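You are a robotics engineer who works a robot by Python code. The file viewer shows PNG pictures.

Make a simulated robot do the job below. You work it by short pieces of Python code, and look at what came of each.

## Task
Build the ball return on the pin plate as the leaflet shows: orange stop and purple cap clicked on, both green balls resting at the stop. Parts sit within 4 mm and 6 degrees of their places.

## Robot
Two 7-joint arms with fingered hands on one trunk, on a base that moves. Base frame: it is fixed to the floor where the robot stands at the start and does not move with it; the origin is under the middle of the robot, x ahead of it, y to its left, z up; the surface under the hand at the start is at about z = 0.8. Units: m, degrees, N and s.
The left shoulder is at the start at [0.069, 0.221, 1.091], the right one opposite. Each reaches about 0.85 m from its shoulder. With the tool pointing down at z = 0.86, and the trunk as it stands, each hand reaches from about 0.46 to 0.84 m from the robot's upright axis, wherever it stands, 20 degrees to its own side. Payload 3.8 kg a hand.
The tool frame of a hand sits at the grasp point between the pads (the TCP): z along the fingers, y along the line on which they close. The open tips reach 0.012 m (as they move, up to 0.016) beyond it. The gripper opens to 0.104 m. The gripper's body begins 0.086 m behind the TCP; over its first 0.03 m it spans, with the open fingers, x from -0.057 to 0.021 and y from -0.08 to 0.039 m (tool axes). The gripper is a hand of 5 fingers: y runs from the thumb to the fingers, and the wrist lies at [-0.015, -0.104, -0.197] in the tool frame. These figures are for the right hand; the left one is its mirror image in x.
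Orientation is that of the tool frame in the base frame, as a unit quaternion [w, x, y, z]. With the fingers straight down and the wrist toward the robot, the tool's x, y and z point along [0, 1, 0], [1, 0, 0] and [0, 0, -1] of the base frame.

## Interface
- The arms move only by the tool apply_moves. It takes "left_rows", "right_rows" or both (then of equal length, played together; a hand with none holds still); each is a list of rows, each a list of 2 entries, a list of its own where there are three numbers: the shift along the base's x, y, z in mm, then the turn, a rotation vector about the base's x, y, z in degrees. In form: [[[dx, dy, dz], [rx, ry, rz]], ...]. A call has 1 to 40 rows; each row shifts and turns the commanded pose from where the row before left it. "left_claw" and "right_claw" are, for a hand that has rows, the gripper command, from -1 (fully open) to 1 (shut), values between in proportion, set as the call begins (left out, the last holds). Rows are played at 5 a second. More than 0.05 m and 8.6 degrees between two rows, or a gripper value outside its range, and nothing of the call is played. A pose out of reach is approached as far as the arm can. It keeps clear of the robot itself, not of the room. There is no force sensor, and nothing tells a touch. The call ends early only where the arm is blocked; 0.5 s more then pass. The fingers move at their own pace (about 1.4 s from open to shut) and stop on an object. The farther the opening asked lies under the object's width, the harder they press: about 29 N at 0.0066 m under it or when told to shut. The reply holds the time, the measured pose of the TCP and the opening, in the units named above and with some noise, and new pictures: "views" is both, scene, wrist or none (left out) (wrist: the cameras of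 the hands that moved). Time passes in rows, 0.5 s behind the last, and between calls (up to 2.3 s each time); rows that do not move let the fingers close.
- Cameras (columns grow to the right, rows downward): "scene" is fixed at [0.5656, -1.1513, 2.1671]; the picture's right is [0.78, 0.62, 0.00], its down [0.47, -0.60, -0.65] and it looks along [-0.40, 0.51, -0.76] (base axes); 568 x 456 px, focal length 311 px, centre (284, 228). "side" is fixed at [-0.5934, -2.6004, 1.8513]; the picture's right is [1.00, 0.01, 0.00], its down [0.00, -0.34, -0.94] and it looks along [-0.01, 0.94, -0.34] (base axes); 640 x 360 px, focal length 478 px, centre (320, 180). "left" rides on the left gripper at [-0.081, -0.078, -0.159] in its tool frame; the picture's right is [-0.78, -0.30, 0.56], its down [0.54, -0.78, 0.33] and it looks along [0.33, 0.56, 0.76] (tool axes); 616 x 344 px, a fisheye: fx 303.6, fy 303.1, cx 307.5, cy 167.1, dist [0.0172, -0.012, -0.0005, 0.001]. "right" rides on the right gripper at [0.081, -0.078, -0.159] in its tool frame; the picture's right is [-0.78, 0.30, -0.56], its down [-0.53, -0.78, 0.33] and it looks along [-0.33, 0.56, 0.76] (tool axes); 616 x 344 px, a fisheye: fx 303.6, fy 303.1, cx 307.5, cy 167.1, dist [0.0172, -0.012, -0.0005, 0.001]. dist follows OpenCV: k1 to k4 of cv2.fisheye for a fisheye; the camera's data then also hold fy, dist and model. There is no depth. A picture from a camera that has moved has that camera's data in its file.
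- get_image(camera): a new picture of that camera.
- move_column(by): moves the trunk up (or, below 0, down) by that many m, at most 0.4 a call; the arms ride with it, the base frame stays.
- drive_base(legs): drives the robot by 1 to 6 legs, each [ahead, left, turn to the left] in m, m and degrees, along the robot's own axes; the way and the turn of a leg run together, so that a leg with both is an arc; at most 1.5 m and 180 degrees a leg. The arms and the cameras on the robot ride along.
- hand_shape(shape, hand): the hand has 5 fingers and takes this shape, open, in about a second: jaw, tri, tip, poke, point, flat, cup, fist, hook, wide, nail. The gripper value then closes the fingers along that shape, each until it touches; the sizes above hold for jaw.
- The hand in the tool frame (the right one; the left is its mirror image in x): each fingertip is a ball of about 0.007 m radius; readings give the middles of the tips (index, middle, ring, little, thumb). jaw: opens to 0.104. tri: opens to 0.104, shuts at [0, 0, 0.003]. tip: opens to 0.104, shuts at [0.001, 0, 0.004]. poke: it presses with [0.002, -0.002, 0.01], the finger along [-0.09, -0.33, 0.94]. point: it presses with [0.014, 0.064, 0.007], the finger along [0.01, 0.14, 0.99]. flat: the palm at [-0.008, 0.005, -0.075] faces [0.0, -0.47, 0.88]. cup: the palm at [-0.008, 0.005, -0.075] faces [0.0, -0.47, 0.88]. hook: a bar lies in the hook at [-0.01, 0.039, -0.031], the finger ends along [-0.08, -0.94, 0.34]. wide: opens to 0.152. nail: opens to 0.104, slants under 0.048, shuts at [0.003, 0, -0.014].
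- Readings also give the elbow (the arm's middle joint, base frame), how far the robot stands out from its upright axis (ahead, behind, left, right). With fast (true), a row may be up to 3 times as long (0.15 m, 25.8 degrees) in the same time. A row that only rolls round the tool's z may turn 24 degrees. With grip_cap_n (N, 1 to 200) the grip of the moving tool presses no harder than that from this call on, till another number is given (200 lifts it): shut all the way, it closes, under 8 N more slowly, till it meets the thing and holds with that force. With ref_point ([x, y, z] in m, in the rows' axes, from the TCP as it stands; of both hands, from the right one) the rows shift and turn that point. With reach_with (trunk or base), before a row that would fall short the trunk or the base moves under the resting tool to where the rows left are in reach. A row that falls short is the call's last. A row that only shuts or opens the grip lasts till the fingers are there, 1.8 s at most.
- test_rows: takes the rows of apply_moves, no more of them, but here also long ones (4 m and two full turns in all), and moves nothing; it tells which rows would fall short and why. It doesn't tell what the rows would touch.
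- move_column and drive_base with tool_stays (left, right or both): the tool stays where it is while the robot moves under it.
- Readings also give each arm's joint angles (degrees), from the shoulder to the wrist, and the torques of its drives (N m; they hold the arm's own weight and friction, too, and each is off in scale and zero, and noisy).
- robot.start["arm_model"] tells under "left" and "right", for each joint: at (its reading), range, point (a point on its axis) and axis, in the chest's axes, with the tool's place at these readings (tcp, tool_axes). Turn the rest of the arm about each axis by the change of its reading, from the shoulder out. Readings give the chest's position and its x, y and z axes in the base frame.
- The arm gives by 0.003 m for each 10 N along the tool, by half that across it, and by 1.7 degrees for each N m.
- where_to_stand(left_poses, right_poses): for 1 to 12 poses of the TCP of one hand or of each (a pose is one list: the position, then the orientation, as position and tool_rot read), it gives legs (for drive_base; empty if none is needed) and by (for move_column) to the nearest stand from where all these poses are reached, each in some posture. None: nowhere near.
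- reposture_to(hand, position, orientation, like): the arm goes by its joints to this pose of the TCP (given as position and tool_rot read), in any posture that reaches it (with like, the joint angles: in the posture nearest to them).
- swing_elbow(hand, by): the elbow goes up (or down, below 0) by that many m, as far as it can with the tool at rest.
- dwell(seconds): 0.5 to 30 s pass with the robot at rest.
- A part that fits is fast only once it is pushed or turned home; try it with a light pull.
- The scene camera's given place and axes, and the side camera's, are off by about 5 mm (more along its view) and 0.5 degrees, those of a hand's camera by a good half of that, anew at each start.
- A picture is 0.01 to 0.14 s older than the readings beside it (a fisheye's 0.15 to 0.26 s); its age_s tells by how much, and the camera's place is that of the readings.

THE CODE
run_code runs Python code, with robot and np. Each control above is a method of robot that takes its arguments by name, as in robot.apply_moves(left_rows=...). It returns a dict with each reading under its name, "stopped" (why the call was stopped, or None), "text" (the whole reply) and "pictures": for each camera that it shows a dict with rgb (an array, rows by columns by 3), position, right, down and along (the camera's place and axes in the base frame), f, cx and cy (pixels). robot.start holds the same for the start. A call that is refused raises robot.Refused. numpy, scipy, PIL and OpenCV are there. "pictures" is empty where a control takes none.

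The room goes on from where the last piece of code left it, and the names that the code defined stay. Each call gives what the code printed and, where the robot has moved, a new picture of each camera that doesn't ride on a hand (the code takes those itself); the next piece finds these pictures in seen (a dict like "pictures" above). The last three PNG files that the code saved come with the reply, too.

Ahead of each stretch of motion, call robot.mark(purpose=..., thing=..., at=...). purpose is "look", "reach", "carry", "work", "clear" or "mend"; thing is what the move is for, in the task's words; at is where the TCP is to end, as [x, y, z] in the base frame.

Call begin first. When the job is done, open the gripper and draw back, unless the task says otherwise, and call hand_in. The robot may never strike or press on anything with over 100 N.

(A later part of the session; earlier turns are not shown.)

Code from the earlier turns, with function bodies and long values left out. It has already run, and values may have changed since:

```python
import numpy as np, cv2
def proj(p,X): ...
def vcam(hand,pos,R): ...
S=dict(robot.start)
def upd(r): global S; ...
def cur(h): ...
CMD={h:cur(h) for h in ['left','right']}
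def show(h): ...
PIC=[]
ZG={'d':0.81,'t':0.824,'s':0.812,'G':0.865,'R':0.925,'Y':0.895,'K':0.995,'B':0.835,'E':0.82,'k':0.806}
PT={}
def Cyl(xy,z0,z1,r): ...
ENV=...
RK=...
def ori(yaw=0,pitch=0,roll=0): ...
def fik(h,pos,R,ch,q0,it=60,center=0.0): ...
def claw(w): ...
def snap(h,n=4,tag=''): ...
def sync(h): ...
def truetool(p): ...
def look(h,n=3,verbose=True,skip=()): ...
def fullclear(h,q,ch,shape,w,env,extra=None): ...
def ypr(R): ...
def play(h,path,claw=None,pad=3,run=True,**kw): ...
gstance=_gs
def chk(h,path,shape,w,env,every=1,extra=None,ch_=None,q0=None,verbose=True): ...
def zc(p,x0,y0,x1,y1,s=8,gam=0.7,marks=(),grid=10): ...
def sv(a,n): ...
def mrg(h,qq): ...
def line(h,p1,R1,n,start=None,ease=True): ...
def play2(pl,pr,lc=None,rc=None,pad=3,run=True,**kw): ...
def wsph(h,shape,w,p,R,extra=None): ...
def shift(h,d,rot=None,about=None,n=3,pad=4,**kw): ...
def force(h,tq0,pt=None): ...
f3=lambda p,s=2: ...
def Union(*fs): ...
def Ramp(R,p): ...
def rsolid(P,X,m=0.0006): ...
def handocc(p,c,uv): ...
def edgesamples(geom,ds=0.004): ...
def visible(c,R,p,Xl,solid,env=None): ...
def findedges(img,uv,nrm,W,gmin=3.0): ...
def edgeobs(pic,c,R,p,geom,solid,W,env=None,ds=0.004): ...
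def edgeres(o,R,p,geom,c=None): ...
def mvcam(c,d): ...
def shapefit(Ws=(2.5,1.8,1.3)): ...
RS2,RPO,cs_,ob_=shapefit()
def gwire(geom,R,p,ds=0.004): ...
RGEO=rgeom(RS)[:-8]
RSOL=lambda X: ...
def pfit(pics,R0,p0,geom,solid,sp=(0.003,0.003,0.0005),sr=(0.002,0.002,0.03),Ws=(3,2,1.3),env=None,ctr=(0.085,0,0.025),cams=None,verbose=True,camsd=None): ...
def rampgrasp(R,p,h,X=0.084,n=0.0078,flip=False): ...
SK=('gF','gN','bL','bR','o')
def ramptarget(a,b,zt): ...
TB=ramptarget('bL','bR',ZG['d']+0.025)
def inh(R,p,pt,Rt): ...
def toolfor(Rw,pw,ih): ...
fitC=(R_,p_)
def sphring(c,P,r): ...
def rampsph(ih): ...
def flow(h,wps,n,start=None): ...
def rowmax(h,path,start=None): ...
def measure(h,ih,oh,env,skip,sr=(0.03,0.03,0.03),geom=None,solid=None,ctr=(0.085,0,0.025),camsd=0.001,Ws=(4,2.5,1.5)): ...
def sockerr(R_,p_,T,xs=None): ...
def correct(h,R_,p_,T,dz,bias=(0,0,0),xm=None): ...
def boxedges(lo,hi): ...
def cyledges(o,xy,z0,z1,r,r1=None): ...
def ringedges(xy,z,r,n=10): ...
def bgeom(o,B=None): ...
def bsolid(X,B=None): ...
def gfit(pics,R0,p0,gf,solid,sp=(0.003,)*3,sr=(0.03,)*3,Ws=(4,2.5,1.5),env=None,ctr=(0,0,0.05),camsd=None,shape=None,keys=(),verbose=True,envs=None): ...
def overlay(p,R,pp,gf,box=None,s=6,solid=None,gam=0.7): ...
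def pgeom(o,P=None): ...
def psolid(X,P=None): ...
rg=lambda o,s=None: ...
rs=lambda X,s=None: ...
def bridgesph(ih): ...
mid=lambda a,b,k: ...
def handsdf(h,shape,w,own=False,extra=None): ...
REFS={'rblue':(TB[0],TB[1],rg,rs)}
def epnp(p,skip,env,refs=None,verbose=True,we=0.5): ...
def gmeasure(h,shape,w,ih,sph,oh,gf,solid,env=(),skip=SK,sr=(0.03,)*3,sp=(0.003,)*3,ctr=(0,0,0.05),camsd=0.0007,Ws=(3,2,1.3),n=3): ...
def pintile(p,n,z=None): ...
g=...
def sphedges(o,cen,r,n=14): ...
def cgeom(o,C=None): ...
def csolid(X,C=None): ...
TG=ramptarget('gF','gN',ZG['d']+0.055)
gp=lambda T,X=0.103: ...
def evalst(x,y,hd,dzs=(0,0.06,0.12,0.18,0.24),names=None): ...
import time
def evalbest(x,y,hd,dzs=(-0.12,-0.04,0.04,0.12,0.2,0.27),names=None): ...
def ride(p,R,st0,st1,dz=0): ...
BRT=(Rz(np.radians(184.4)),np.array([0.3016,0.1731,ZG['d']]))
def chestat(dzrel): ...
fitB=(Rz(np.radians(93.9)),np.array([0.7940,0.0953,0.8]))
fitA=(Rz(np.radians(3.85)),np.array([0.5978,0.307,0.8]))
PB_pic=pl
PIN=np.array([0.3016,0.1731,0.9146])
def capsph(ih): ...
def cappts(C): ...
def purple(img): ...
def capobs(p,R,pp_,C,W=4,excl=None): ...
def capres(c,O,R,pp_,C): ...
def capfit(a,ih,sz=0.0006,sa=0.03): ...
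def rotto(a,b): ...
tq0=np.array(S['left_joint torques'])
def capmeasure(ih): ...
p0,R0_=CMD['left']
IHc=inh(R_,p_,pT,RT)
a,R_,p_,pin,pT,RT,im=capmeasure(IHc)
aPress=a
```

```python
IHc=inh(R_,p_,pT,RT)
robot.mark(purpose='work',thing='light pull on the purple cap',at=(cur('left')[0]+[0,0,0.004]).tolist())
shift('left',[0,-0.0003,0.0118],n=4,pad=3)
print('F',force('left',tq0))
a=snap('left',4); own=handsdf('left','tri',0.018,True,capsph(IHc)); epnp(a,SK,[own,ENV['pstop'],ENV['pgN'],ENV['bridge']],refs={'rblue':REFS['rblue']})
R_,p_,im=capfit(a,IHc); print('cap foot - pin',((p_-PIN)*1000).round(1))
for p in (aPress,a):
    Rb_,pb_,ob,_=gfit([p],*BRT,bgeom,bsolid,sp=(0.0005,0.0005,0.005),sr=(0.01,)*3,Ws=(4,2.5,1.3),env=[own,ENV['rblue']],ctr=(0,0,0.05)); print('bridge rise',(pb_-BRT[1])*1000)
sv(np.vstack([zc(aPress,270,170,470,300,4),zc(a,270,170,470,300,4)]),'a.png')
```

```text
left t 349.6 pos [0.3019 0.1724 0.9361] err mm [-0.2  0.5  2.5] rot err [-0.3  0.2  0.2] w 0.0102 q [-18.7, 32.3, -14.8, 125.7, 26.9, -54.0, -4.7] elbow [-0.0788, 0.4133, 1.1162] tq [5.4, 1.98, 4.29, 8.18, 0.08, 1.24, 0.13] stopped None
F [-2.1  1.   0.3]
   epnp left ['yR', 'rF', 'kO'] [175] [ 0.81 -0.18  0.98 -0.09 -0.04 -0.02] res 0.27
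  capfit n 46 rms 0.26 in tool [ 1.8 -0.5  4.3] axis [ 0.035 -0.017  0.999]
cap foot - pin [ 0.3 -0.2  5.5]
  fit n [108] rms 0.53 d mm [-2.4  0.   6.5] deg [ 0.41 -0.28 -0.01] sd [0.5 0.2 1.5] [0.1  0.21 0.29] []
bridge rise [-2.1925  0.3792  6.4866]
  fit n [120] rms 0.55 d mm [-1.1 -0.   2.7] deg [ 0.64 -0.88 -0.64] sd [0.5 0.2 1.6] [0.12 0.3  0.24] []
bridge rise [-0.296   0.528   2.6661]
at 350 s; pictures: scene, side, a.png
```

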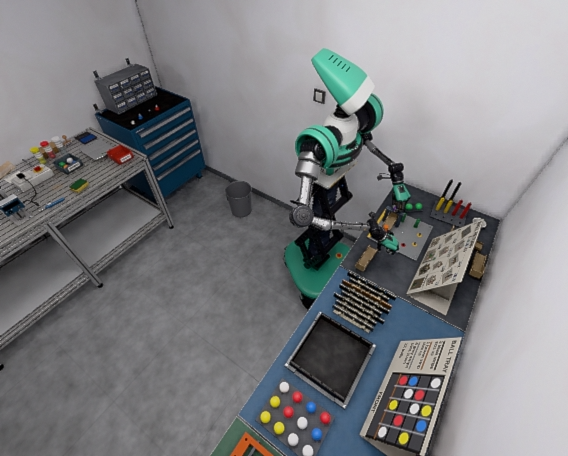

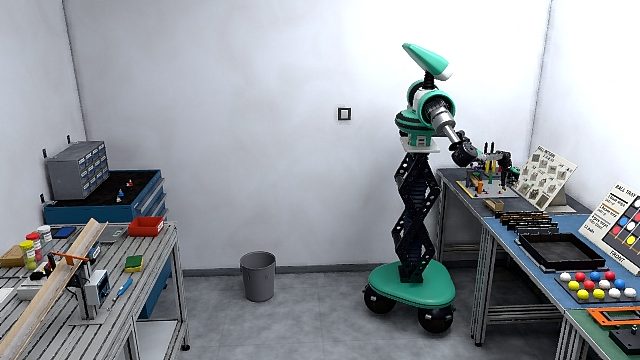

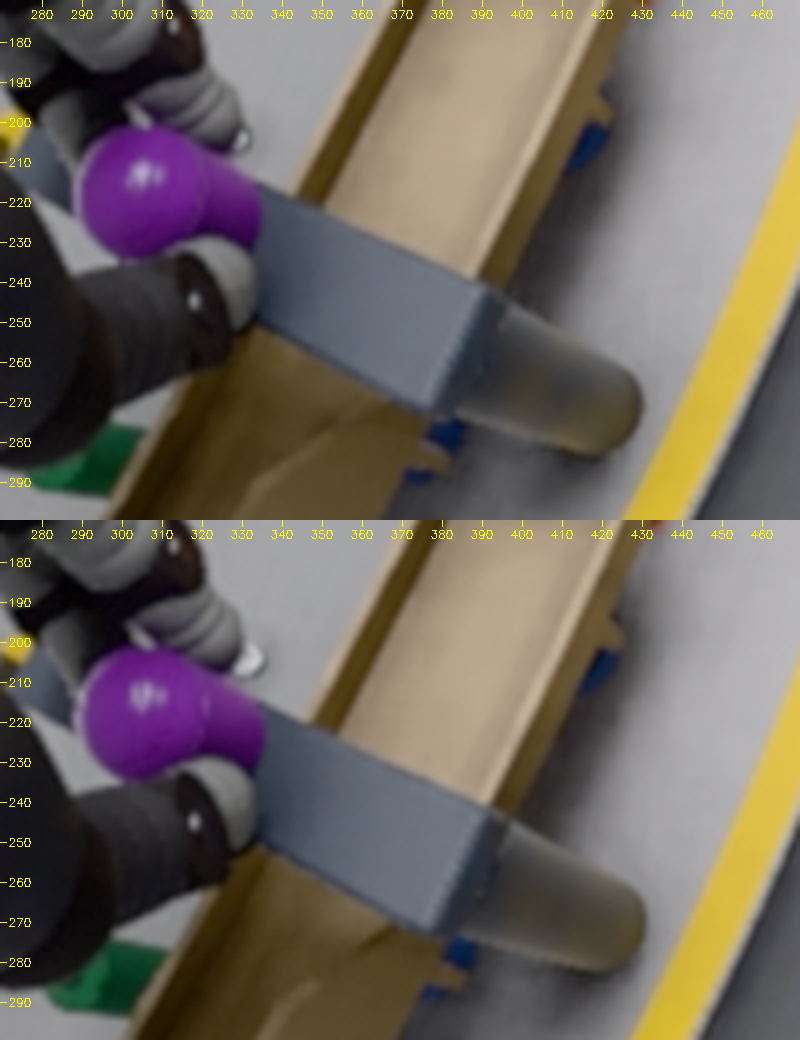

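```python
a5=[p for p in PIC if p['hand']=='left' and abs(p['t']-345.3)<0.2][0]
print(a5['tcp'],a['tcp'],aPress['tcp'])
def reg(p,q,box):
    x0,y0,x1,y1=box; A=np.asarray(p['rgb'],np.float32).mean(2); B=np.asarray(q['rgb'],np.float32).mean(2)
    A=cv2.resize(A,None,fx=4,fy=4,interpolation=cv2.INTER_CUBIC); B=cv2.resize(B,None,fx=4,fy=4,interpolation=cv2.INTER_CUBIC)
    m=cv2.matchTemplate(B[(y0-9)*4:(y1+9)*4,(x0-9)*4:(x1+9)*4],A[y0*4:y1*4,x0*4:x1*4],cv2.TM_CCOEFF_NORMED); j,i=np.unravel_index(m.argmax(),m.shape); return (i/4-9,j/4-9,round(float(m.max()),2))
for nm,box in (('beam end',(372,243,394,270)),('leg foot',(412,258,434,286)),('ramp foot',(408,192,428,214))):
    print(nm,'rest->pulled',reg(a,a5,box),' pressed->pulled',reg(a,aPress,box))
sv(np.vstack([zc(a5,270,170,470,300,4),zc(a,270,170,470,300,4)]),'a.png')
```

```text
[0.3021 0.1718 0.9347] [0.3012 0.1715 0.9365] [0.301  0.1708 0.9287]
beam end rest->pulled (np.float64(4.75), np.float64(-0.75), 0.99)  pressed->pulled (np.float64(0.0), np.float64(-1.25), 1.0)
leg foot rest->pulled (np.float64(1.75), np.float64(-1.25), 0.98)  pressed->pulled (np.float64(-1.25), np.float64(0.0), 0.98)
ramp foot rest->pulled (np.float64(0.0), np.float64(-1.0), 1.0)  pressed->pulled (np.float64(-3.25), np.float64(-1.5), 0.99)
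at 350 s; pictures: a.png
```

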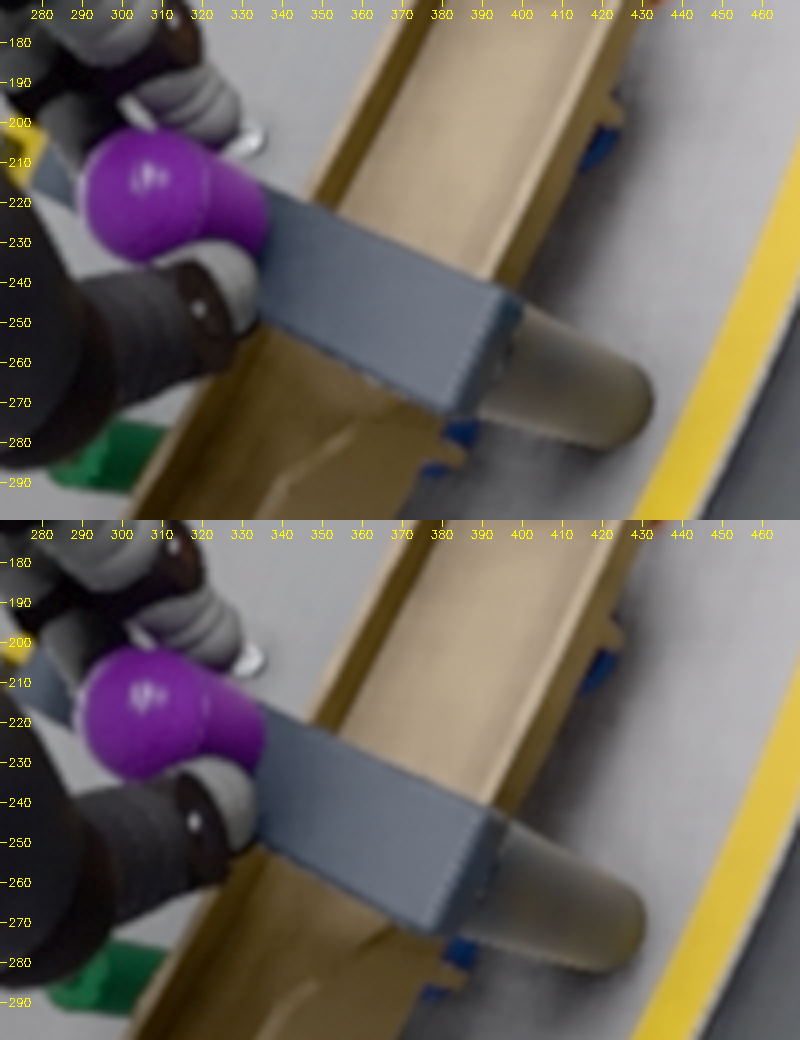

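```python
robot.mark(purpose='work',thing='seat the bridge with its cap again',at=(cur('left')[0]-[0,0,0.006]).tolist())
shift('left',[0,0,-0.0075],n=3,pad=2)
print('F',force('left',tq0))
a,R_,p_,pin,pT,RT,im=capmeasure(IHc)
for nm,box in (('beam end',(372,243,394,270)),('leg foot',(412,258,434,286)),('ramp foot',(408,192,428,214))): print(nm,reg(a,aPress,box))
ENV['cap']=Cyl(PIN[:2],0.9146,0.9426,0.011)
print({k:np.round(v,4).tolist() for k,v in RK.items()})
g=np.stack(np.meshgrid(np.arange(0.3,0.9,0.003),np.arange(0.3,0.65,0.003),np.arange(0.801,1.05,0.002),indexing='ij'),-1).reshape(-1,3)
for k in ['r1','r2','y1','y2','k1','k2','ball1','ball2']:
    m=ENV[k](g)<0; print(k,g[m].min(0).round(3),g[m].max(0).round(3))
```

```text
left t 350.7 pos [0.3024 0.1715 0.9312] err mm [ 0.3 -0.4  5.1] rot err [ 0.1 -0.1  0. ] w 0.0102 q [-18.8, 32.0, -15.3, 124.8, 26.1, -53.0, -5.0] elbow [-0.0781, 0.4088, 1.1117] tq [3.93, 2.45, 3.76, 6.95, -0.17, 0.87, 0.04] stopped None
F [-2.2  0.3  3.1]
   epnp left ['yR', 'rF', 'kO'] [173, 87] [ 0.78  0.66  0.03  0.05  0.06 -0.12] res 0.35
  capfit n 46 rms 0.27 in tool [ 2.4 -0.5  3.9] axis [ 0.039 -0.013  0.999]
  cap foot - pin foot [0.7 0.1 0.1] tcp [0.3014 0.1709 0.9296] [[-0.0092, 0.0103, 0.0039], [0.0095, 0.0121, 0.004], [-0.0003, -0.0157, 0.0022]]
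beam end (np.float64(0.25), np.float64(0.75), 1.0)
leg foot (np.float64(-1.5), np.float64(0.75), 1.0)
ramp foot (np.float64(-1.0), np.float64(0.25), 1.0)
Traceback (most recent call last):
  File "code243", line 7, in <module>
    print({k:np.round(v,4).tolist() for k,v in RK.items()})
             ~~~~~~~~^^^^^
ValueError: setting an array element with a sequence. The requested array has an inhomogeneous shape after 1 dimensions. The detected shape was (2,) + inhomogeneous part.
at 351 s; pictures: scene, side
```

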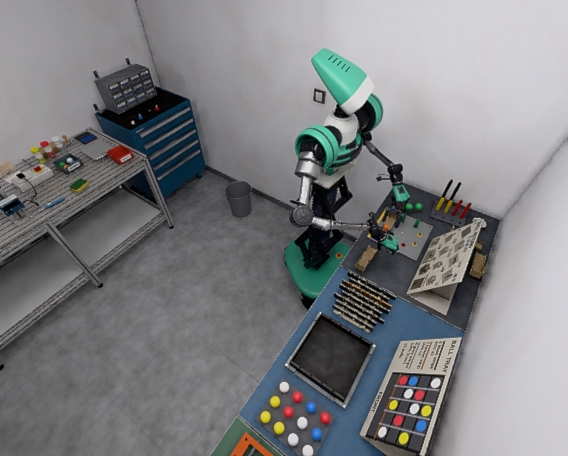

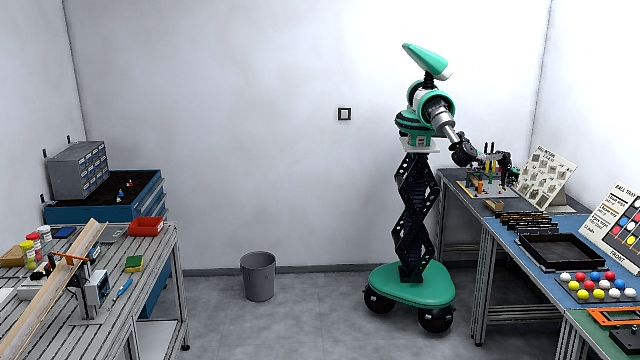

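```python
print(RK)
LEN={'r':0.115,'y':0.085,'k':0.188}
RXY={'r1':(0.5654,0.4761),'r2':(0.6107,0.4829),'y1':(0.4737,0.4618),'y2':(0.5193,0.4686),'k1':(0.4646,0.5127),'k2':(0.5102,0.520)}
def Post(xy,z0,L): return Union(Cyl(np.array(xy),z0,z0+L,0.01),Cyl(np.array(xy),z0+L-0.001,z0+L+0.012,0.0045))
for k in RXY: ENV[k]=Post(RXY[k],0.81,LEN[k[0]])
def gpose(xy,z,R,yoff=0.0005): return np.r_[xy,z]-R[:,2]*0.0037-R[:,1]*yoff,R
def handcl(h,shape,w,p,R,fs):
    A=wsph(h,shape,w,p,R); return min((f(A[:,:3])-A[:,3]).min() for f in fs)
def search(name,present,depth=0.014,w=0.036,shape='tri',top=8):
    fs=[ENV[k] for k in present if k!=name]+[ENV['wallL'],ENV['funnel']]; out=[]
    for yw in range(-100,61,10):
        for rl in (-30,-20,-10,0,10,20):
            for pt in (0,10):
                R=ori(yw,pt,rl); p,_=gpose(RXY[name],0.81+LEN[name[0]]-depth,R)
                out.append((min(handcl('left',shape,w,p+[0,0,dz],R,fs) for dz in (0,0.02,0.04)),yw,pt,rl))
    return out
def table(out,pt=0):
    print('  roll\\yaw',*['%4d'%y for y in range(-100,61,10)])
    for rl in (-30,-20,-10,0,10,20): print('  %8d'%rl,*['%4.0f'%(o[0]*1000) for o in out if o[3]==rl and o[2]==pt])
allp=list(RXY)
for nm,pres in (('r2',allp),('r1',allp),('r1',['r1','y1','y2','k1','k2']),('y2',['y1','y2','k1','k2']),('y1',['y1','k1','k2']),('y1',allp),('k2',['k1','k2']),('k1',['k1','k2'])):
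    print(nm,pres); table(search(nm,pres))
```

```text
{'g1': (array([0.573 , 0.4236]), 0.8625), 'g2': (array([0.6187, 0.4308]), 0.8625), 'r1': (array([0.5654, 0.4761]), np.float64(0.9216443428801048)), 'r2': (array([0.6107, 0.4829]), np.float64(0.9222841833093833)), 'y1': (array([0.4737, 0.4618]), np.float64(0.8928438762738263)), 'y2': (array([0.5193, 0.4686]), np.float64(0.893399605081701)), 'k1': (array([0.4646, 0.5127]), np.float64(0.9981224848154318)), 'k2': (array([0.5102, 0.52  ]), np.float64(0.9966720500489009)), 'b1': (array([0.577, 0.516]), 0.833), 'b2': (array([0.6146, 0.5173]), 0.833)}
r2 ['r1', 'r2', 'y1', 'y2', 'k1', 'k2']
  roll\yaw -100  -90  -80  -70  -60  -50  -40  -30  -20  -10    0   10   20   30   40   50   60
       -30   22    4  -16  -32  -44  -51  -54  -53  -47  -36  -21   -3   -8   -8  -17  -14   -8
       -20   19    2  -13  -23  -30  -33  -33  -28  -19   -6    1   -1   -3   -2   -0    4    6
       -10   11   -1   -9  -14  -16  -14   -9   -0    8    4    0   -2   -1    1    5    9   15
         0    2   -3   -6   -5   -1    6   16   11    6    2   -1   -2   -0    3    8   13   18
        10   -7   -6   -2    4   14   19   13    8    3   -0   -2   -1    1    5   10   14   19
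        20  -15   -9    1   10   18   14    8    3   -1   -3   -3   -1    3    7   10   15   19
r1 ['r1', 'r2', 'y1', 'y2', 'k1', 'k2']
  roll\yaw -100  -90  -80  -70  -60  -50  -40  -30  -20  -10    0   10   20   30   40   50   60
       -30    5   -2  -12  -28  -40  -48  -51  -49  -43  -33  -18  -11  -13  -20  -20  -23  -22
       -20    9    4   -9  -20  -27  -30  -29  -24  -15   -9   -5   -9  -13  -16  -18  -22  -21
       -10   14    3   -6  -11  -13  -11   -5   -1   -6   -9   -6   -5   -8  -10  -10  -12  -13
         0    5   -0   -2   -2    2    9    7    1   -4   -7   -7   -5   -7   -6   -1    5    2
        10   -3   -3    1    8    7   10    7    3   -1   -5   -6   -4   -8   -8   -4    2    8
        20  -12   -5   -2    0    7   10    8    4    1   -3   -5   -5   -7   -9   -6   -0    5
r1 ['r1', 'y1', 'y2', 'k1', 'k2']
  roll\yaw -100  -90  -80  -70  -60  -50  -40  -30  -20  -10    0   10   20   30   40   50   60
       -30   28    7  -12  -28  -40  -48  -51  -49  -43  -33  -18  -11  -13  -20  -20  -23  -22
       -20   22    5   -9  -20  -27  -30  -29  -24  -15   -3   -3   -9  -13  -16  -18  -22  -21
       -10   14    3   -6  -11  -13  -11   -5    3    8    3    0   -5   -8  -10  -10  -12  -13
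         0    5   -0   -2   -2    2    9   11   11    9    8    7    8    8    9    8    6    2
        10   -3   -3    1    8    7   10   12   14   15   13   11   10   11   13   17   20   18
        20  -12   -5   -2    0    7   10   14   19   15   12   11   10   11   13   17   21   24
y2 ['y1', 'y2', 'k1', 'k2']
  roll\yaw -100  -90  -80  -70  -60  -50  -40  -30  -20  -10    0   10   20   30   40   50   60
       -30   12    9   -8  -24  -36  -44  -47  -45  -39  -29  -20  -18  -24  -25  -20  -23  -22
       -20   12    6   -5  -16  -23  -26  -25  -23  -22  -20  -21  -22  -26  -21  -20  -21  -20
       -10    6    0   -5  -13  -19  -16  -21  -22  -24  -18  -18  -19  -20  -17  -18  -15  -13
         0   -8  -13  -21  -16  -20  -17  -19  -18  -19  -16  -15  -15  -16  -16  -19  -12   -9
        10  -19  -20  -20  -20  -13  -10   -9   -5   -3    0   -1   -1    0   -4  -10  -17  -10
        20  -18  -17  -19  -17  -12   -6   -1    3   -1   -2   -2   -1    3    6   -1   -7   -9
y1 ['y1', 'k1', 'k2']
  roll\yaw -100  -90  -80  -70  -60  -50  -40  -30  -20  -10    0   10   20   30   40   50   60
       -30    5   -2  -12  -22  -33  -41  -44  -42  -36  -25  -20  -18  -19  -16  -18  -18  -16
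       -20   -7  -18  -19  -23  -22  -23  -22  -23  -21  -21  -21  -18  -17  -14  -16  -17  -12
       -10  -12  -17  -18  -23  -18  -17  -21  -22  -24  -19  -18  -18  -15  -16  -18  -15  -11
         0  -10  -13  -21  -16  -19  -17  -19  -18  -19  -17  -15  -15  -16  -16  -19  -12  -10
        10  -18  -20  -20  -20  -13  -11   -6   -3    1    1    1    0   -0   -4  -10  -17  -10
        20  -18  -17   -9   -4    2    8   13   17   19   17   12    8    8    6   -1   -7  -10
y1 ['r1', 'r2', 'y1', 'y2', 'k1', 'k2']
  roll\yaw -100  -90  -80  -70  -60  -50  -40  -30  -20  -10    0   10   20   30   40   50   60
       -30    4   -2  -12  -22  -33  -41  -44  -42  -36  -25  -20  -18  -19  -16  -18  -18  -16
       -20   -7  -18  -19  -23  -22  -23  -22  -23  -21  -21  -21  -18  -17  -14  -16  -17  -12
       -10  -12  -17  -18  -23  -18  -17  -21  -22  -24  -19  -18  -18  -15  -16  -18  -15  -11
         0  -10  -13  -21  -16  -19  -17  -19  -18  -19  -17  -15  -15  -16  -16  -19  -12  -10
        10  -18  -20  -20  -20  -13  -11   -6   -3   -1   -5   -6   -4   -7   -7  -10  -17  -10
        20  -18  -17   -9   -4    2    8    8    5    1   -3   -5   -5   -7   -9   -6   -7  -10
k2 ['k1', 'k2']
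  roll\yaw -100  -90  -80  -70  -60  -50  -40  -30  -20  -10    0   10   20   30   40   50   60
       -30  -18  -41  -60  -76  -88  -96  -99  -97  -91  -81  -66  -47  -26   -8   -5   -2    3
       -20  -26  -43  -57  -68  -75  -78  -77  -72  -63  -51  -35  -17   -2   -2   -0    4   10
       -10  -34  -45  -54  -59  -61  -59  -53  -45  -33  -19   -2   -1   -1    1    5    9   15
         0  -42  -48  -50  -50  -46  -38  -29  -16   -2    3   -0   -1   -0    3    8   13   18
        10  -51  -51  -47  -40  -30  -18   -3    8    4    0   -1   -1    1    5   10   14   19
        20  -60  -53  -43  -31  -15    2    9    3   -1   -2   -2   -1    3    7   11   15   19
k1 ['k1', 'k2']
  roll\yaw -100  -90  -80  -70  -60  -50  -40  -30  -20  -10    0   10   20   30   40   50   60
       -30  -14  -37  -56  -72  -84  -92  -95  -94  -87  -77  -62  -43  -22   -4   -0    6   14
       -20  -22  -39  -53  -64  -71  -74  -73  -68  -59  -47  -31  -13   -4   -1    4    9   13
       -10  -30  -41  -50  -55  -57  -55  -50  -41  -29  -15   -6   -5   -6   -3    1    7   13
         0  -39  -44  -46  -46  -42  -35  -25  -12   -3   -7   -7   -4   -7   -6   -1    4   11
        10  -47  -47  -43  -36  -26  -14    0    4   -1   -5   -6   -4   -7   -7   -4    2    8
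        20  -56  -49  -40  -27  -12    6    8    5    1   -2   -5   -5   -7   -9   -6   -1    5
at 351 s; pictures: none, as the robot has not moved
```

```python
for k in RXY: ENV[k]=Post(RXY[k],0.808,LEN[k[0]])
def search(name,present,depth=0.014,w=0.034,shape='tri',yws=range(-60,1,10),rls=(10,15,20,25,30,35)):
    fs=[ENV[k] for k in present if k!=name]+[ENV['wallL'],ENV['funnel']]
    print(name,present); print('  roll\\yaw',*['%4d'%y for y in yws])
    for rl in rls:
        o=[]
        for yw in yws:
            R=ori(yw,0,rl); p,_=gpose(RXY[name],0.808+LEN[name[0]]-depth,R); o.append(min(handcl('left',shape,w,p+[0,0,dz],R,fs) for dz in (0,0.02,0.04)))
        print('  %8d'%rl,*['%4.0f'%(k*1000) for k in o])
search('y1',['y1','y2','k1','k2']); search('y2',['y2','k1','k2']); search('y2',['y1','y2','k1','k2'])
pz=lambda n,L:[*PT[n],ZG['d']+L-0.011]
tasks={'Dpick':('right',gp(RPO['D']),[ori(3,0,0)]),'Dplace':('right',gp(TG),[ori(94,0,0)]),
'r2':('left',[*RXY['r2'],0.912],[ori(-45,0,8)]),'r1':('left',[*RXY['r1'],0.912],[ori(-30,0,18)]),'y1':('left',[*RXY['y1'],0.882],[ori(-45,0,25)]),'y2':('left',[*RXY['y2'],0.882],[ori(-25,0,28)]),
'rN':('left',pz('rN',0.115),[ori(y,0,8) for y in(-90,-70,-50,-30)]),'rN18':('left',pz('rN',0.115),[ori(y,0,18) for y in(-90,-70,-50,-30)]),'rF':('left',pz('rF',0.115),[ori(y,0,18) for y in(-90,-70,-50,-30)]),
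'yR':('left',pz('yR',0.085),[ori(y,0,25) for y in(-50,-25,0)]),'yL':('left',pz('yL',0.085),[ori(y,0,25) for y in(-20,0)])}
evalst(*S['robot x, y, heading'],dzs=(0.1,0.14,0.18,0.22,0.255))
```

```text
y1 ['y1', 'y2', 'k1', 'k2']
  roll\yaw  -60  -50  -40  -30  -20  -10    0
        10  -13  -11   -6   -3   -1   -4   -5
        15   -7   -2    3    5    1   -3   -5
        20    2    8    8    5    2   -2   -4
        25   11   12    8    5    2   -1   -4
        30   13   13    9    6    3   -0   -3
        35   13   13    9    6    4    1   -3
y2 ['y2', 'k1', 'k2']
  roll\yaw  -60  -50  -40  -30  -20  -10    0
        10  -13  -10   -9   -5   -3    2    3
        15  -12  -10   -7   -1    5   12   12
        20  -12   -6   -1    5   14   21   19
        25  -10   -4    4   14   23   25   23
        30   -8    2   12   23   28   30   28
        35   -2   10   20   24   28   33   33
y2 ['y1', 'y2', 'k1', 'k2']
  roll\yaw  -60  -50  -40  -30  -20  -10    0
        10  -13  -10   -9   -5   -3    0   -1
        15  -12  -10   -7   -1    2   -1   -1
        20  -12   -6   -1    3   -1   -2   -2
        25  -10   -4    4    0   -3   -3   -2
        30   -8    2    2   -3   -5   -4   -3
        35   -2    4   -2   -6   -7   -5   -3
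Dpick         7(m  7 t111 w689 y  3)    15(m 15 t118 w688 y  3)    23(m 23 t119 w688 y  3)    31(m 31 t115 w687 y  3)    38(m 38 t109 w687 y  3)
Dplace       21(m 21 t121 w423 y 94)    19(m 19 t104 w422 y 94)    16(m 16 t 85 w420 y 94)    11(m 11 t 64 w419 y 94)     5(m  5 t 41 w418 y 94)
r2            8(m 33 t223 w 20 y-45)                          -                          -                          -                          -
r1            8(m 57 t225 w 19 y-30)    13(m 61 t213 w 31 y-30)    18(m 64 t202 w 45 y-30)    24(m 55 t189 w 61 y-30)    30(m 47 t179 w 76 y-30)
y1          -13(m 42 t251 w-33 y-45)    -9(m 49 t238 w-22 y-45)    -4(m 55 t226 w-11 y-45)     1(m 62 t213 w  2 y-45)     6(m 69 t201 w 15 y-45)
y2           -2(m 46 t228 w -5 y-25)     3(m 53 t215 w  7 y-25)     8(m 60 t201 w 21 y-25)    15(m 67 t186 w 37 y-25)    21(m 67 t174 w 52 y-25)
rN           24(m 24 t129 w 64 y-90)    29(m 29 t138 w 78 y-90)    34(m 34 t142 w 86 y-90)    38(m 40 t144 w 96 y-90)    42(m 46 t143 w104 y-90)
rN18         17(m 17 t106 w 55 y-90)    22(m 22 t114 w 67 y-90)    28(m 28 t117 w 73 y-90)    33(m 34 t120 w 81 y-90)    36(m 40 t125 w 89 y-90)
rF           34(m 34 t185 w 88 y-90)    39(m 39 t177 w 96 y-90)    42(m 45 t164 w104 y-90)    45(m 51 t151 w114 y-90)    50(m 51 t126 w125 y-70)
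yR           32(m 32 t185 w 95 y-50)    38(m 38 t150 w113 y-50)    44(m 44 t134 w122 y-50)    48(m 52 t148 w121 y-50)    53(m 54 t137 w132 y-50)
yL           29(m 29 t186 w 83 y-20)    36(m 36 t169 w 93 y-20)    42(m 42 t130 w114 y-20)    45(m 49 t113 w126 y-20)    50(m 54 t127 w124 y-20)
at 351 s; pictures: none, as the robot has not moved
```

```python
def search2(name,present,dzs,depth=0.014,w=0.034,cands=None):
    fs=[ENV[k] for k in present if k!=name]+[ENV['funnel']]; C=[]
    for yw in range(-60,71,10):
        for rl in (-5,0,5,10,15,20,25,30,35):
            for pt in (0,8):
                R=ori(yw,pt,rl); p,_=gpose(RXY[name],0.808+LEN[name[0]]-depth,R); c=min(handcl('left','tri',w,p+[0,0,dz],R,fs) for dz in (0,0.02,0.04))
                if c>0.009: C.append((c,yw,pt,rl,p,R))
    for dz in dzs:
        c_=gstance(*S['robot x, y, heading'],dz); out=[]
        for c,yw,pt,rl,p,R in C:
            o=fik('left',p,R,c_,np.array([36,23,-12,62,29,-56,-6.]))
            if not o[1]: continue
            cl=fullclear('left',o[0],c_,'tri',w,{'w':ENV['wallL'],**{k:ENV[k] for k in present if k!=name}})
            out.append((min(min(c,cl[1:].min() if len(cl)>1 else 1)*1000*1.6,mrg('left',o[0])*0.8,cl[0]*1000*0.6)-abs(rl)*0.08-pt*0.2,round(c*1000),yw,pt,rl,round(mrg('left',o[0])),round(cl[0]*1000),o[0].round().astype(int).tolist()))
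        out.sort(key=lambda o:-o[0]); print(name,'dz',dz)
        for o in out[:3]: print('    score %.0f clear %d ypr %d %d %d margin %d wall %d'%o[:7],o[7])
t0=time.time()
search2('r2',allp,(0.14,0.19)); search2('r1',['r1','y1','y2','k1','k2'],(0.14,0.19)); search2('y1',['y1','y2','k1','k2'],(0.14,0.19,0.24)); search2('y2',['y2','k1','k2'],(0.19,)); search2('y2',['y1','y2','k1','k2'],(0.19,)); print(time.time()-t0)
```

```text
r2 dz 0.14
    score 29 clear 19 ypr 60 0 5 margin 38 wall 76 [59, 18, -9, 40, -15, -77, 54]
    score 29 clear 22 ypr 70 0 -5 margin 37 wall 76 [53, 17, -3, 49, -17, -78, 64]
    score 29 clear 23 ypr 70 0 0 margin 37 wall 78 [59, 17, -6, 40, -19, -78, 64]
r2 dz 0.19
    score 27 clear 18 ypr 70 8 -5 margin 36 wall 82 [50, 13, -3, 40, -30, -67, 73]
    score 27 clear 18 ypr 60 8 0 margin 39 wall 80 [49, 16, -6, 42, -24, -65, 63]
    score 26 clear 16 ypr 60 0 -5 margin 40 wall 71 [50, 18, -3, 42, -13, -65, 58]
r1 dz 0.14
    score 28 clear 19 ypr -30 0 20 margin 55 wall 57 [32, 42, -9, 75, 47, -60, -40]
    score 27 clear 18 ypr -30 0 25 margin 58 wall 54 [29, 42, -10, 79, 43, -57, -37]
    score 26 clear 17 ypr 40 0 10 margin 34 wall 80 [41, 26, -9, 69, -3, -81, 35]
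r1 dz 0.19
    score 30 clear 21 ypr 50 0 10 margin 39 wall 81 [43, 20, -9, 54, -12, -76, 46]
    score 29 clear 21 ypr 50 0 15 margin 38 wall 84 [47, 19, -12, 49, -15, -77, 46]
    score 28 clear 19 ypr -30 0 20 margin 61 wall 70 [31, 38, -12, 66, 48, -53, -44]
y1 dz 0.14
    score 3 clear 11 ypr -60 0 25 margin 55 wall 8 [6, 53, 1, 89, 78, -56, -75]
    score 2 clear 12 ypr -50 0 25 margin 50 wall 7 [3, 53, 1, 94, 68, -52, -59]
    score -0 clear 12 ypr -50 8 25 margin 51 wall 6 [-1, 53, 5, 93, 78, -46, -67]
y1 dz 0.19
    score 11 clear 11 ypr -60 0 25 margin 63 wall 22 [8, 49, -5, 81, 78, -52, -82]
    score 10 clear 12 ypr -50 0 25 margin 58 wall 20 [5, 49, -5, 86, 68, -46, -65]
    score 8 clear 12 ypr -50 8 25 margin 60 wall 19 [1, 49, -2, 84, 80, -41, -75]
y1 dz 0.24
    score 18 clear 12 ypr -50 0 25 margin 68 wall 37 [8, 45, -10, 76, 70, -42, -72]
    score 17 clear 13 ypr -60 0 30 margin 69 wall 33 [7, 46, -10, 74, 81, -41, -91]
    score 16 clear 11 ypr -60 0 25 margin 67 wall 38 [11, 44, -9, 71, 79, -48, -90]
y2 dz 0.19
    score 42 clear 33 ypr -10 0 35 margin 60 wall 74 [17, 37, -16, 84, 4, -54, 0]
    score 41 clear 28 ypr 0 0 30 margin 55 wall 86 [20, 34, -16, 82, 2, -60, 8]
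    score 40 clear 30 ypr -10 0 30 margin 60 wall 71 [17, 37, -14, 84, 11, -54, -3]
y2 dz 0.19
    score 15 clear 11 ypr 40 0 35 margin 32 wall 107 [41, 19, -21, 52, -22, -83, 38]
    score 15 clear 12 ypr 50 8 35 margin 30 wall 111 [44, 14, -20, 43, -32, -85, 51]
    score 14 clear 11 ypr 40 8 35 margin 34 wall 112 [36, 18, -20, 57, -30, -81, 44]
7.885563373565674
at 351 s; pictures: none, as the robot has not moved
```

```python
search2('r1',allp,(0.18,),depth=0.011,w=0.032); search2('r2',['r2','y1','y2','k1','k2'],(0.18,),depth=0.011,w=0.032)
search('r1',allp,depth=0.011,w=0.032,rls=(0,5,10,15,20,25)); search('y1',['y1','y2','k1','k2'],depth=0.011,w=0.032,rls=(15,20,25,30))
for P_,o_ in (((0.50,0.39,1.04),(-30,0,0)),((0.50,0.38,1.06),(-35,0,-5))):
    c=vcam('left',np.array(P_),ori(*o_)); print(P_,o_,proj(c,np.array([[0.49,0.25,0.92],[0.39,0.243,0.89],[0.32,0.238,0.885],[*PT['yL'],0.81],[*PT['rF'],0.81]])).round().tolist())
```

```text
r1 dz 0.18
    score 18 clear 13 ypr 70 8 15 margin 31 wall 95 [56, 12, -11, 33, -31, -83, 67]
    score 17 clear 11 ypr 70 0 10 margin 32 wall 85 [54, 16, -8, 40, -21, -83, 63]
    score 17 clear 13 ypr 70 0 15 margin 22 wall 87 [63, 14, -11, 24, -23, -81, 64]
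r2 dz 0.18
    score 45 clear 35 ypr -30 0 35 margin 59 wall 83 [35, 36, -19, 64, 33, -43, -39]
    score 44 clear 31 ypr -30 0 30 margin 58 wall 87 [38, 36, -17, 60, 38, -46, -44]
    score 43 clear 43 ypr -20 0 30 margin 57 wall 96 [38, 34, -18, 61, 25, -48, -27]
r1 ['r1', 'r2', 'y1', 'y2', 'k1', 'k2']
  roll\yaw  -60  -50  -40  -30  -20  -10    0
         0    2    9    7    2   -2   -4   -4
         5   10   11    8    3   -1   -3   -3
        10   10   11    8    4    1   -2   -3
        15    8   10    8    5    1   -1   -2
        20    8   10    8    5    2   -0   -2
        25    7   11    8    6    3    0   -1
y1 ['y1', 'y2', 'k1', 'k2']
  roll\yaw  -60  -50  -40  -30  -20  -10    0
        15   -5   -0    4    5    2   -1   -2
        20    3    9    8    6    2   -0   -1
        25   12   12    9    6    3    1   -1
        30   13   13    9    6    4    1   -1
(0.5, 0.39, 1.04) (-30, 0, 0) [[458.0, 127.0], [548.0, 172.0], [606.0, 199.0], [498.0, 137.0], [552.0, 76.0]]
(0.5, 0.38, 1.06) (-35, 0, -5) [[440.0, 149.0], [523.0, 186.0], [578.0, 206.0], [474.0, 156.0], [523.0, 97.0]]
at 351 s; pictures: none, as the robot has not moved
```

```python
envR={k:ENV[k] for k in ['rampD','strips','bench','pstop','bridge','cap','rblue','pgF','pgN','leaflet','pins']}
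c1=chestat(-0.075); RgD=ori(3.1,0,0)
for X in (0.103,0.11,0.118):
    pg=gp(RPO['D'],X); ih=inh(*RPO['D'],pg,RgD); pp,Rp=toolfor(*TG,ih)
    o=fik('right',pg,RgD,c1,np.array(S['right_joint angles'])); cl=fullclear('right',o[0],c1,'tri',0.066,envR); cl2=fullclear('right',o[0],c1,'tri',0.048,envR)
    path=flow('right',[(pg+[0,0,0.06],RgD),(pg+[0.06,0.12,0.14],ori(35,0,0)),(pp+[0.01,-0.06,0.075],ori(85,0,0)),(pp+[0,0,0.04],Rp),(pp,Rp)],30,start=(pg,RgD))
    ok,CL,q=chk('right',path[4:],'tri',0.048,envR,verbose=False,ch_=c1,q0=o[0],extra=rampsph(ih))
    print(X,o[0].round(),(cl[:2]*1000).round(),'place',ok,q.round(),round(mrg('right',q)),dict(zip(envR,(CL.min(0)*1000).round())),'own ramp',round(handcl('right','tri',0.066,pp,Rp,[Ramp(*TG)])*1000))
```

```text
0.103 [  5.  48. -45. 121.   4. -62.  57.] [-1. 74.] place True [ 53. -11. -64.  52.  67. -62. -49.] 12 {'rampD': np.float64(9.0), 'strips': np.float64(63.0), 'bench': np.float64(64.0), 'pstop': np.float64(63.0), 'bridge': np.float64(20.0), 'cap': np.float64(18.0), 'rblue': np.float64(-3.0), 'pgF': np.float64(-5.0), 'pgN': np.float64(-5.0), 'leaflet': np.float64(83.0), 'pins': np.float64(57.0)} own ramp -1
0.11 [  5.  47. -46. 120.   3. -63.  57.] [ 2. 80.] place True [ 52.  -9. -64.  55.  66. -62. -47.] 14 {'rampD': np.float64(8.0), 'strips': np.float64(62.0), 'bench': np.float64(64.0), 'pstop': np.float64(64.0), 'bridge': np.float64(19.0), 'cap': np.float64(17.0), 'rblue': np.float64(-3.0), 'pgF': np.float64(-5.0), 'pgN': np.float64(-5.0), 'leaflet': np.float64(83.0), 'pins': np.float64(57.0)} own ramp 2
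0.118 [  5.  46. -46. 120.   2. -63.  56.] [ 7. 87.] place True [ 51.  -8. -65.  58.  65. -62. -46.] 15 {'rampD': np.float64(8.0), 'strips': np.float64(62.0), 'bench': np.float64(64.0), 'pstop': np.float64(64.0), 'bridge': np.float64(19.0), 'cap': np.float64(17.0), 'rblue': np.float64(-3.0), 'pgF': np.float64(-5.0), 'pgN': np.float64(-5.0), 'leaflet': np.float64(83.0), 'pins': np.float64(57.0)} own ramp 7
at 351 s; pictures: none, as the robot has not moved
```

```python
p=PIC[111]; R_,p_,ob=pfit([p],*fitC,RGEO,RSOL,verbose=False)
sv(overlay(p,R_,p_,rg,(130,60,230,190),9),'a.png')
p=PIC[129]; sv(overlay(p,*TB,rg,(235,135,315,200),12),'b.png')
p=PB_pic; R_,p_,ob=pfit([p],*fitB,RGEO,RSOL,verbose=False,env=[ENV['leaflet']]); R2_,p2_,ob=pfit([p],*fitA,RGEO,RSOL,verbose=False)
sv(np.hstack([overlay(p,R_,p_,rg,(400,50,490,130),6),overlay(p,R2_,p2_,rg,(345,100,435,180),6)]),'c.png')
```

```text
at 351 s; pictures: a.png, b.png, c.png
```

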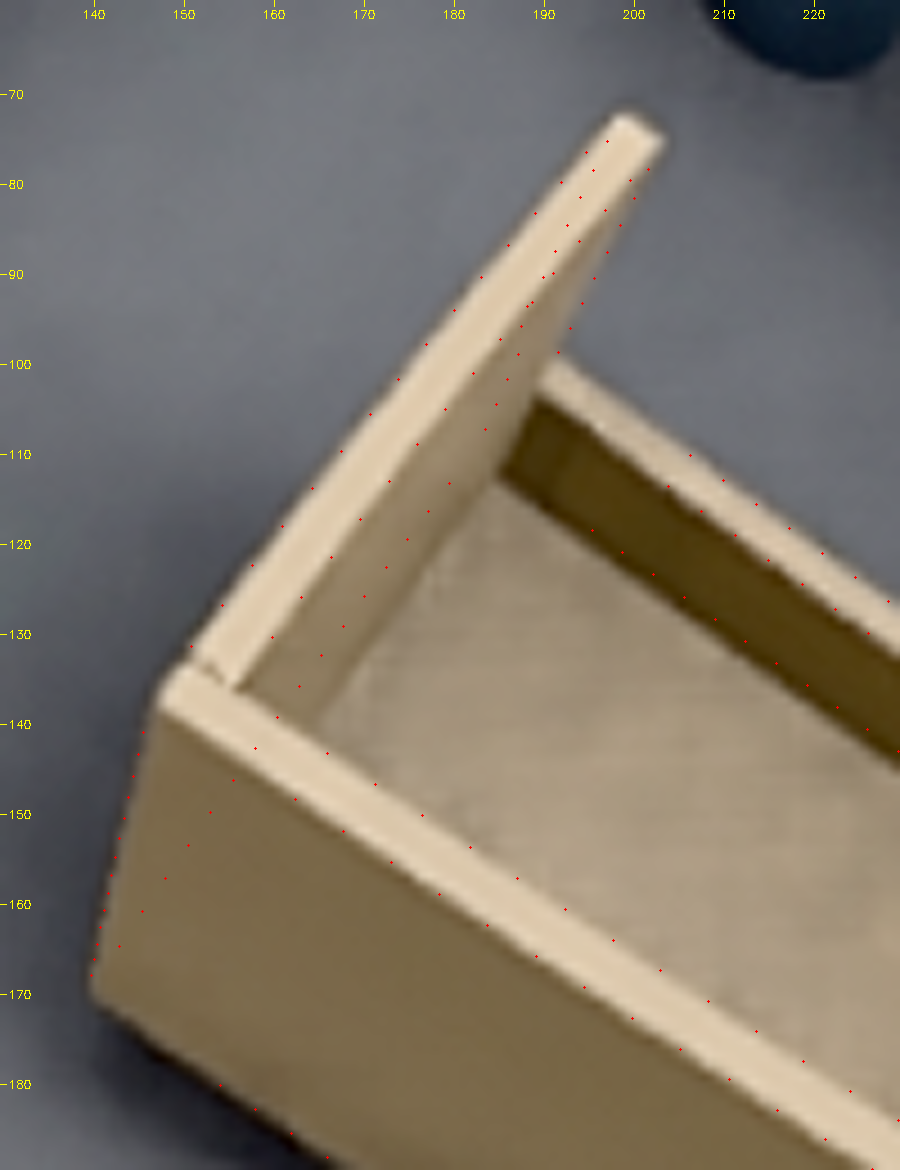

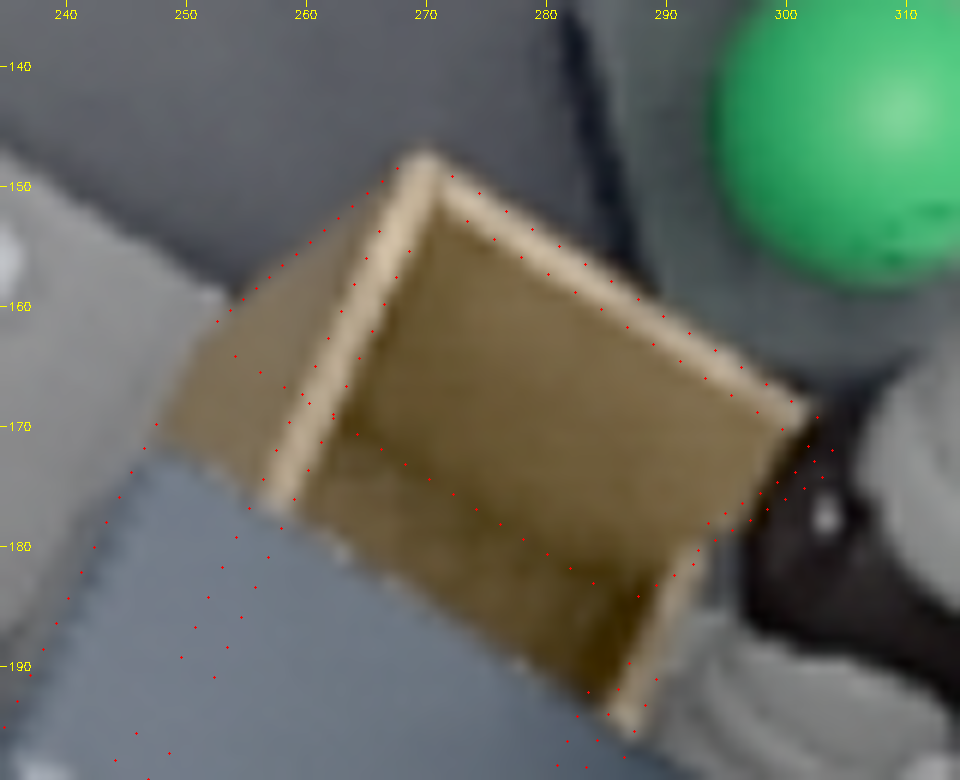

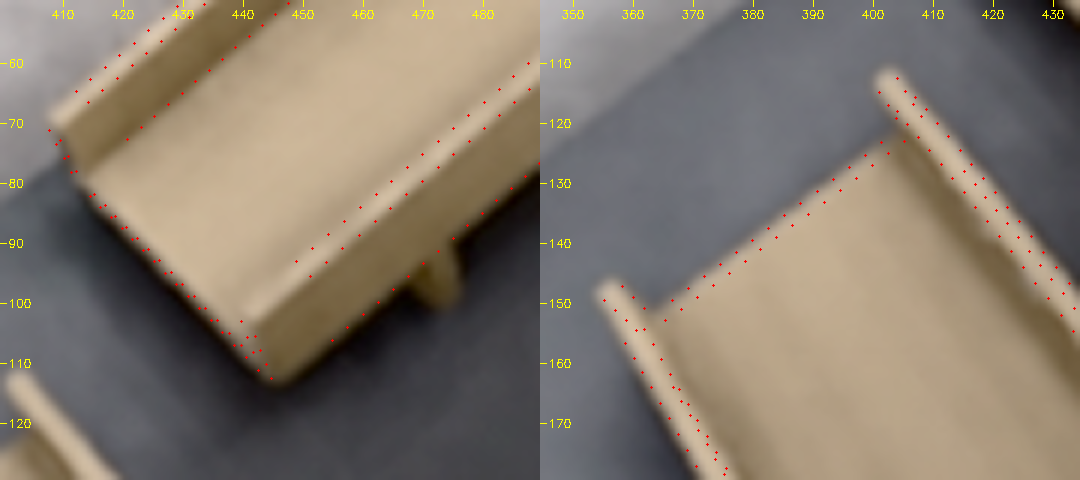

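```python
XD=0.12; pgD=gp(RPO['D'],XD)
p0,R0_=CMD['left']
upL=[(p0+[0,0,0.003],R0_)]*2+[(p0+[0,0,z],R0_) for z in (0.008,0.018,0.034)]
pathL=upL+flow('left',[(p0+[0.015,0.015,0.07],R0_),(np.array([0.50,0.385,1.125]),ori(-35,0,-3))],16,start=upL[-1])
envL={k:ENV[k] for k in ['wallL','leaflet','k1','k2','r1','y1','bridge','cap','pgF','pgN','rblue']}
ok,CL,qL=chk('left',pathL[2:],'tri',0.04,envL,verbose=False); print(ok,dict(zip(envL,(CL.min(0)*1000).round())),qL.round(),rowmax('left',pathL))
pathR=[CMD['right']]*4+line('right',pgD+[0,0,0.11]-[0.0,0.0015,0.001],RgD,15)
ok2,CL2,qR=chk('right',pathR,'tri',0.066,envR,verbose=False); print(ok2,dict(zip(envR,(CL2.min(0)*1000).round())),qR.round(),rowmax('right',pathR))
o=fik('left',pathL[-1][0]-[0,0,0.075],pathL[-1][1],c1,qL); cl=fullclear('left',o[0],c1,'tri',0.04,envL); print(o[0].round(),dict(zip(envL,(cl*1000).round())))
if ok and ok2 and CL[:,0].min()>0.025 and cl.min()>0.02:
    robot.mark(purpose='clear',thing='purple cap; right hand on to the ramp for the green posts',at=pathL[-1][0].tolist())
    play2(pathL,pathR,lc=claw(0.04),rc=claw(0.066),pad=0)
    robot.mark(purpose='reach',thing='ramp for the green posts',at=pgD.tolist())
    r=upd(robot.move_column(by=-0.075)); print(r['stopped'],S['chest position'])
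    for h in('left','right'): sync(h); show(h)
    pr=look('right',skip=SK); pl=look('left',skip=SK)
    R_,p_,ob=pfit([pr],*RPO['D'],RGEO,RSOL,env=[handsdf('right','tri',0.066,True)],Ws=(3,2,1.3))
    pT,RT=truetool(pr)[:2]; print('tcp in ramp frame',(R_.T@(pT-p_)*1000).round(1),np.degrees(np.arctan2(R_[1,0],R_[0,0])),ypr(RT))
    sv(f3(pr,2),'a.png'); sv(f3(pl,2),'b.png')
```

```text
True {'wallL': np.float64(42.0), 'leaflet': np.float64(207.0), 'k1': np.float64(150.0), 'k2': np.float64(158.0), 'r1': np.float64(204.0), 'y1': np.float64(217.0), 'bridge': np.float64(8.0), 'cap': np.float64(7.0), 'pgF': np.float64(127.0), 'pgN': np.float64(85.0), 'rblue': np.float64(26.0)} [ 35.  44.  -7.  83.  66. -84. -28.] (np.float64(0.0287), np.float64(0.6))
True {'rampD': np.float64(56.0), 'strips': np.float64(124.0), 'bench': np.float64(113.0), 'pstop': np.float64(170.0), 'bridge': np.float64(245.0), 'cap': np.float64(238.0), 'rblue': np.float64(196.0), 'pgF': np.float64(323.0), 'pgN': np.float64(324.0), 'leaflet': np.float64(173.0), 'pins': np.float64(166.0)} [  7.  47. -46. 124.   7. -68.  56.] (np.float64(0.0063), np.float64(3.0))
[ 35.  44.  -6.  85.  66. -84. -28.] {'wallL': np.float64(49.0), 'leaflet': np.float64(179.0), 'k1': np.float64(108.0), 'k2': np.float64(118.0), 'r1': np.float64(142.0), 'y1': np.float64(146.0), 'bridge': np.float64(271.0), 'cap': np.float64(288.0), 'pgF': np.float64(218.0), 'pgN': np.float64(259.0), 'rblue': np.float64(251.0)}
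left t 356.0 pos [0.4995 0.3851 1.1305] err mm [-0.5  0.1  5.5] rot err [ 0.  -0.  -0.2] w 0.0394 q [35.0, 43.8, -6.9, 83.7, 65.9, -84.8, -28.0] elbow [0.1218, 0.4554, 1.2013] tq [13.08, 7.43, 6.86, 5.99, 0.51, 0.77, 0.13] stopped None
right t 356.0 pos [ 0.3144 -0.1116  0.9379] err mm [ 0.9 -1.5  2.7] rot err [ 0.1 -0.1  0.1] w 0.0666 q [6.9, 47.5, -45.4, 124.7, 7.1, -68.1, 55.3] elbow [-0.0006, -0.3818, 1.152] tq [10.08, 3.25, 4.61, 5.72, -0.4, 0.77, -0.32] stopped None
None [-0.0684, 0.0396, 1.2865]
left t 357.5 pos [0.5011 0.385  1.0538] err mm [1.  0.4 0.6] rot err [-0.   0.1 -0. ] w 0.0394 q [35.2, 45.3, -6.9, 85.3, 67.2, -84.2, -27.3] elbow [0.1258, 0.461, 1.1266] tq [12.67, 6.6, 6.55, 5.93, 0.3, 0.87, 0.07] stopped None
right t 357.5 pos [ 0.3152 -0.1108  0.8624] err mm [ 0.5 -0.8 -2. ] rot err [ 0.  -0.  -0.2] w 0.0666 q [-4.8, 36.5, -31.3, 126.0, 3.0, -69.5, 41.7] elbow [-0.0395, -0.3401, 1.0385] tq [7.81, 0.85, 3.17, 6.13, -0.52, 0.92, -0.26] stopped None
   pnp ['rF', 'rN', 'kO'] [-0.42 -0.37  1.11 -0.09 -0.    0.01] res 0.61
   pnp ['yL', 'yR', 'rF', 'rN', 'kI'] [ 0.08  0.15  0.2  -0.06 -0.04 -0.01] res 0.23
  fit n [169] rms 0.35 d mm [ 0.  -0.3  0.9] deg [-0.14 -0.    0.04] sd [0.1 0.1 0.3] [0.19 0.11 0.09] []
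tcp in ramp frame [118.8  -1.7  62.6] 93.14390653065205 [3.3702 0.0124 0.0456]
at 358 s; pictures: scene, side, a.png, b.png
```

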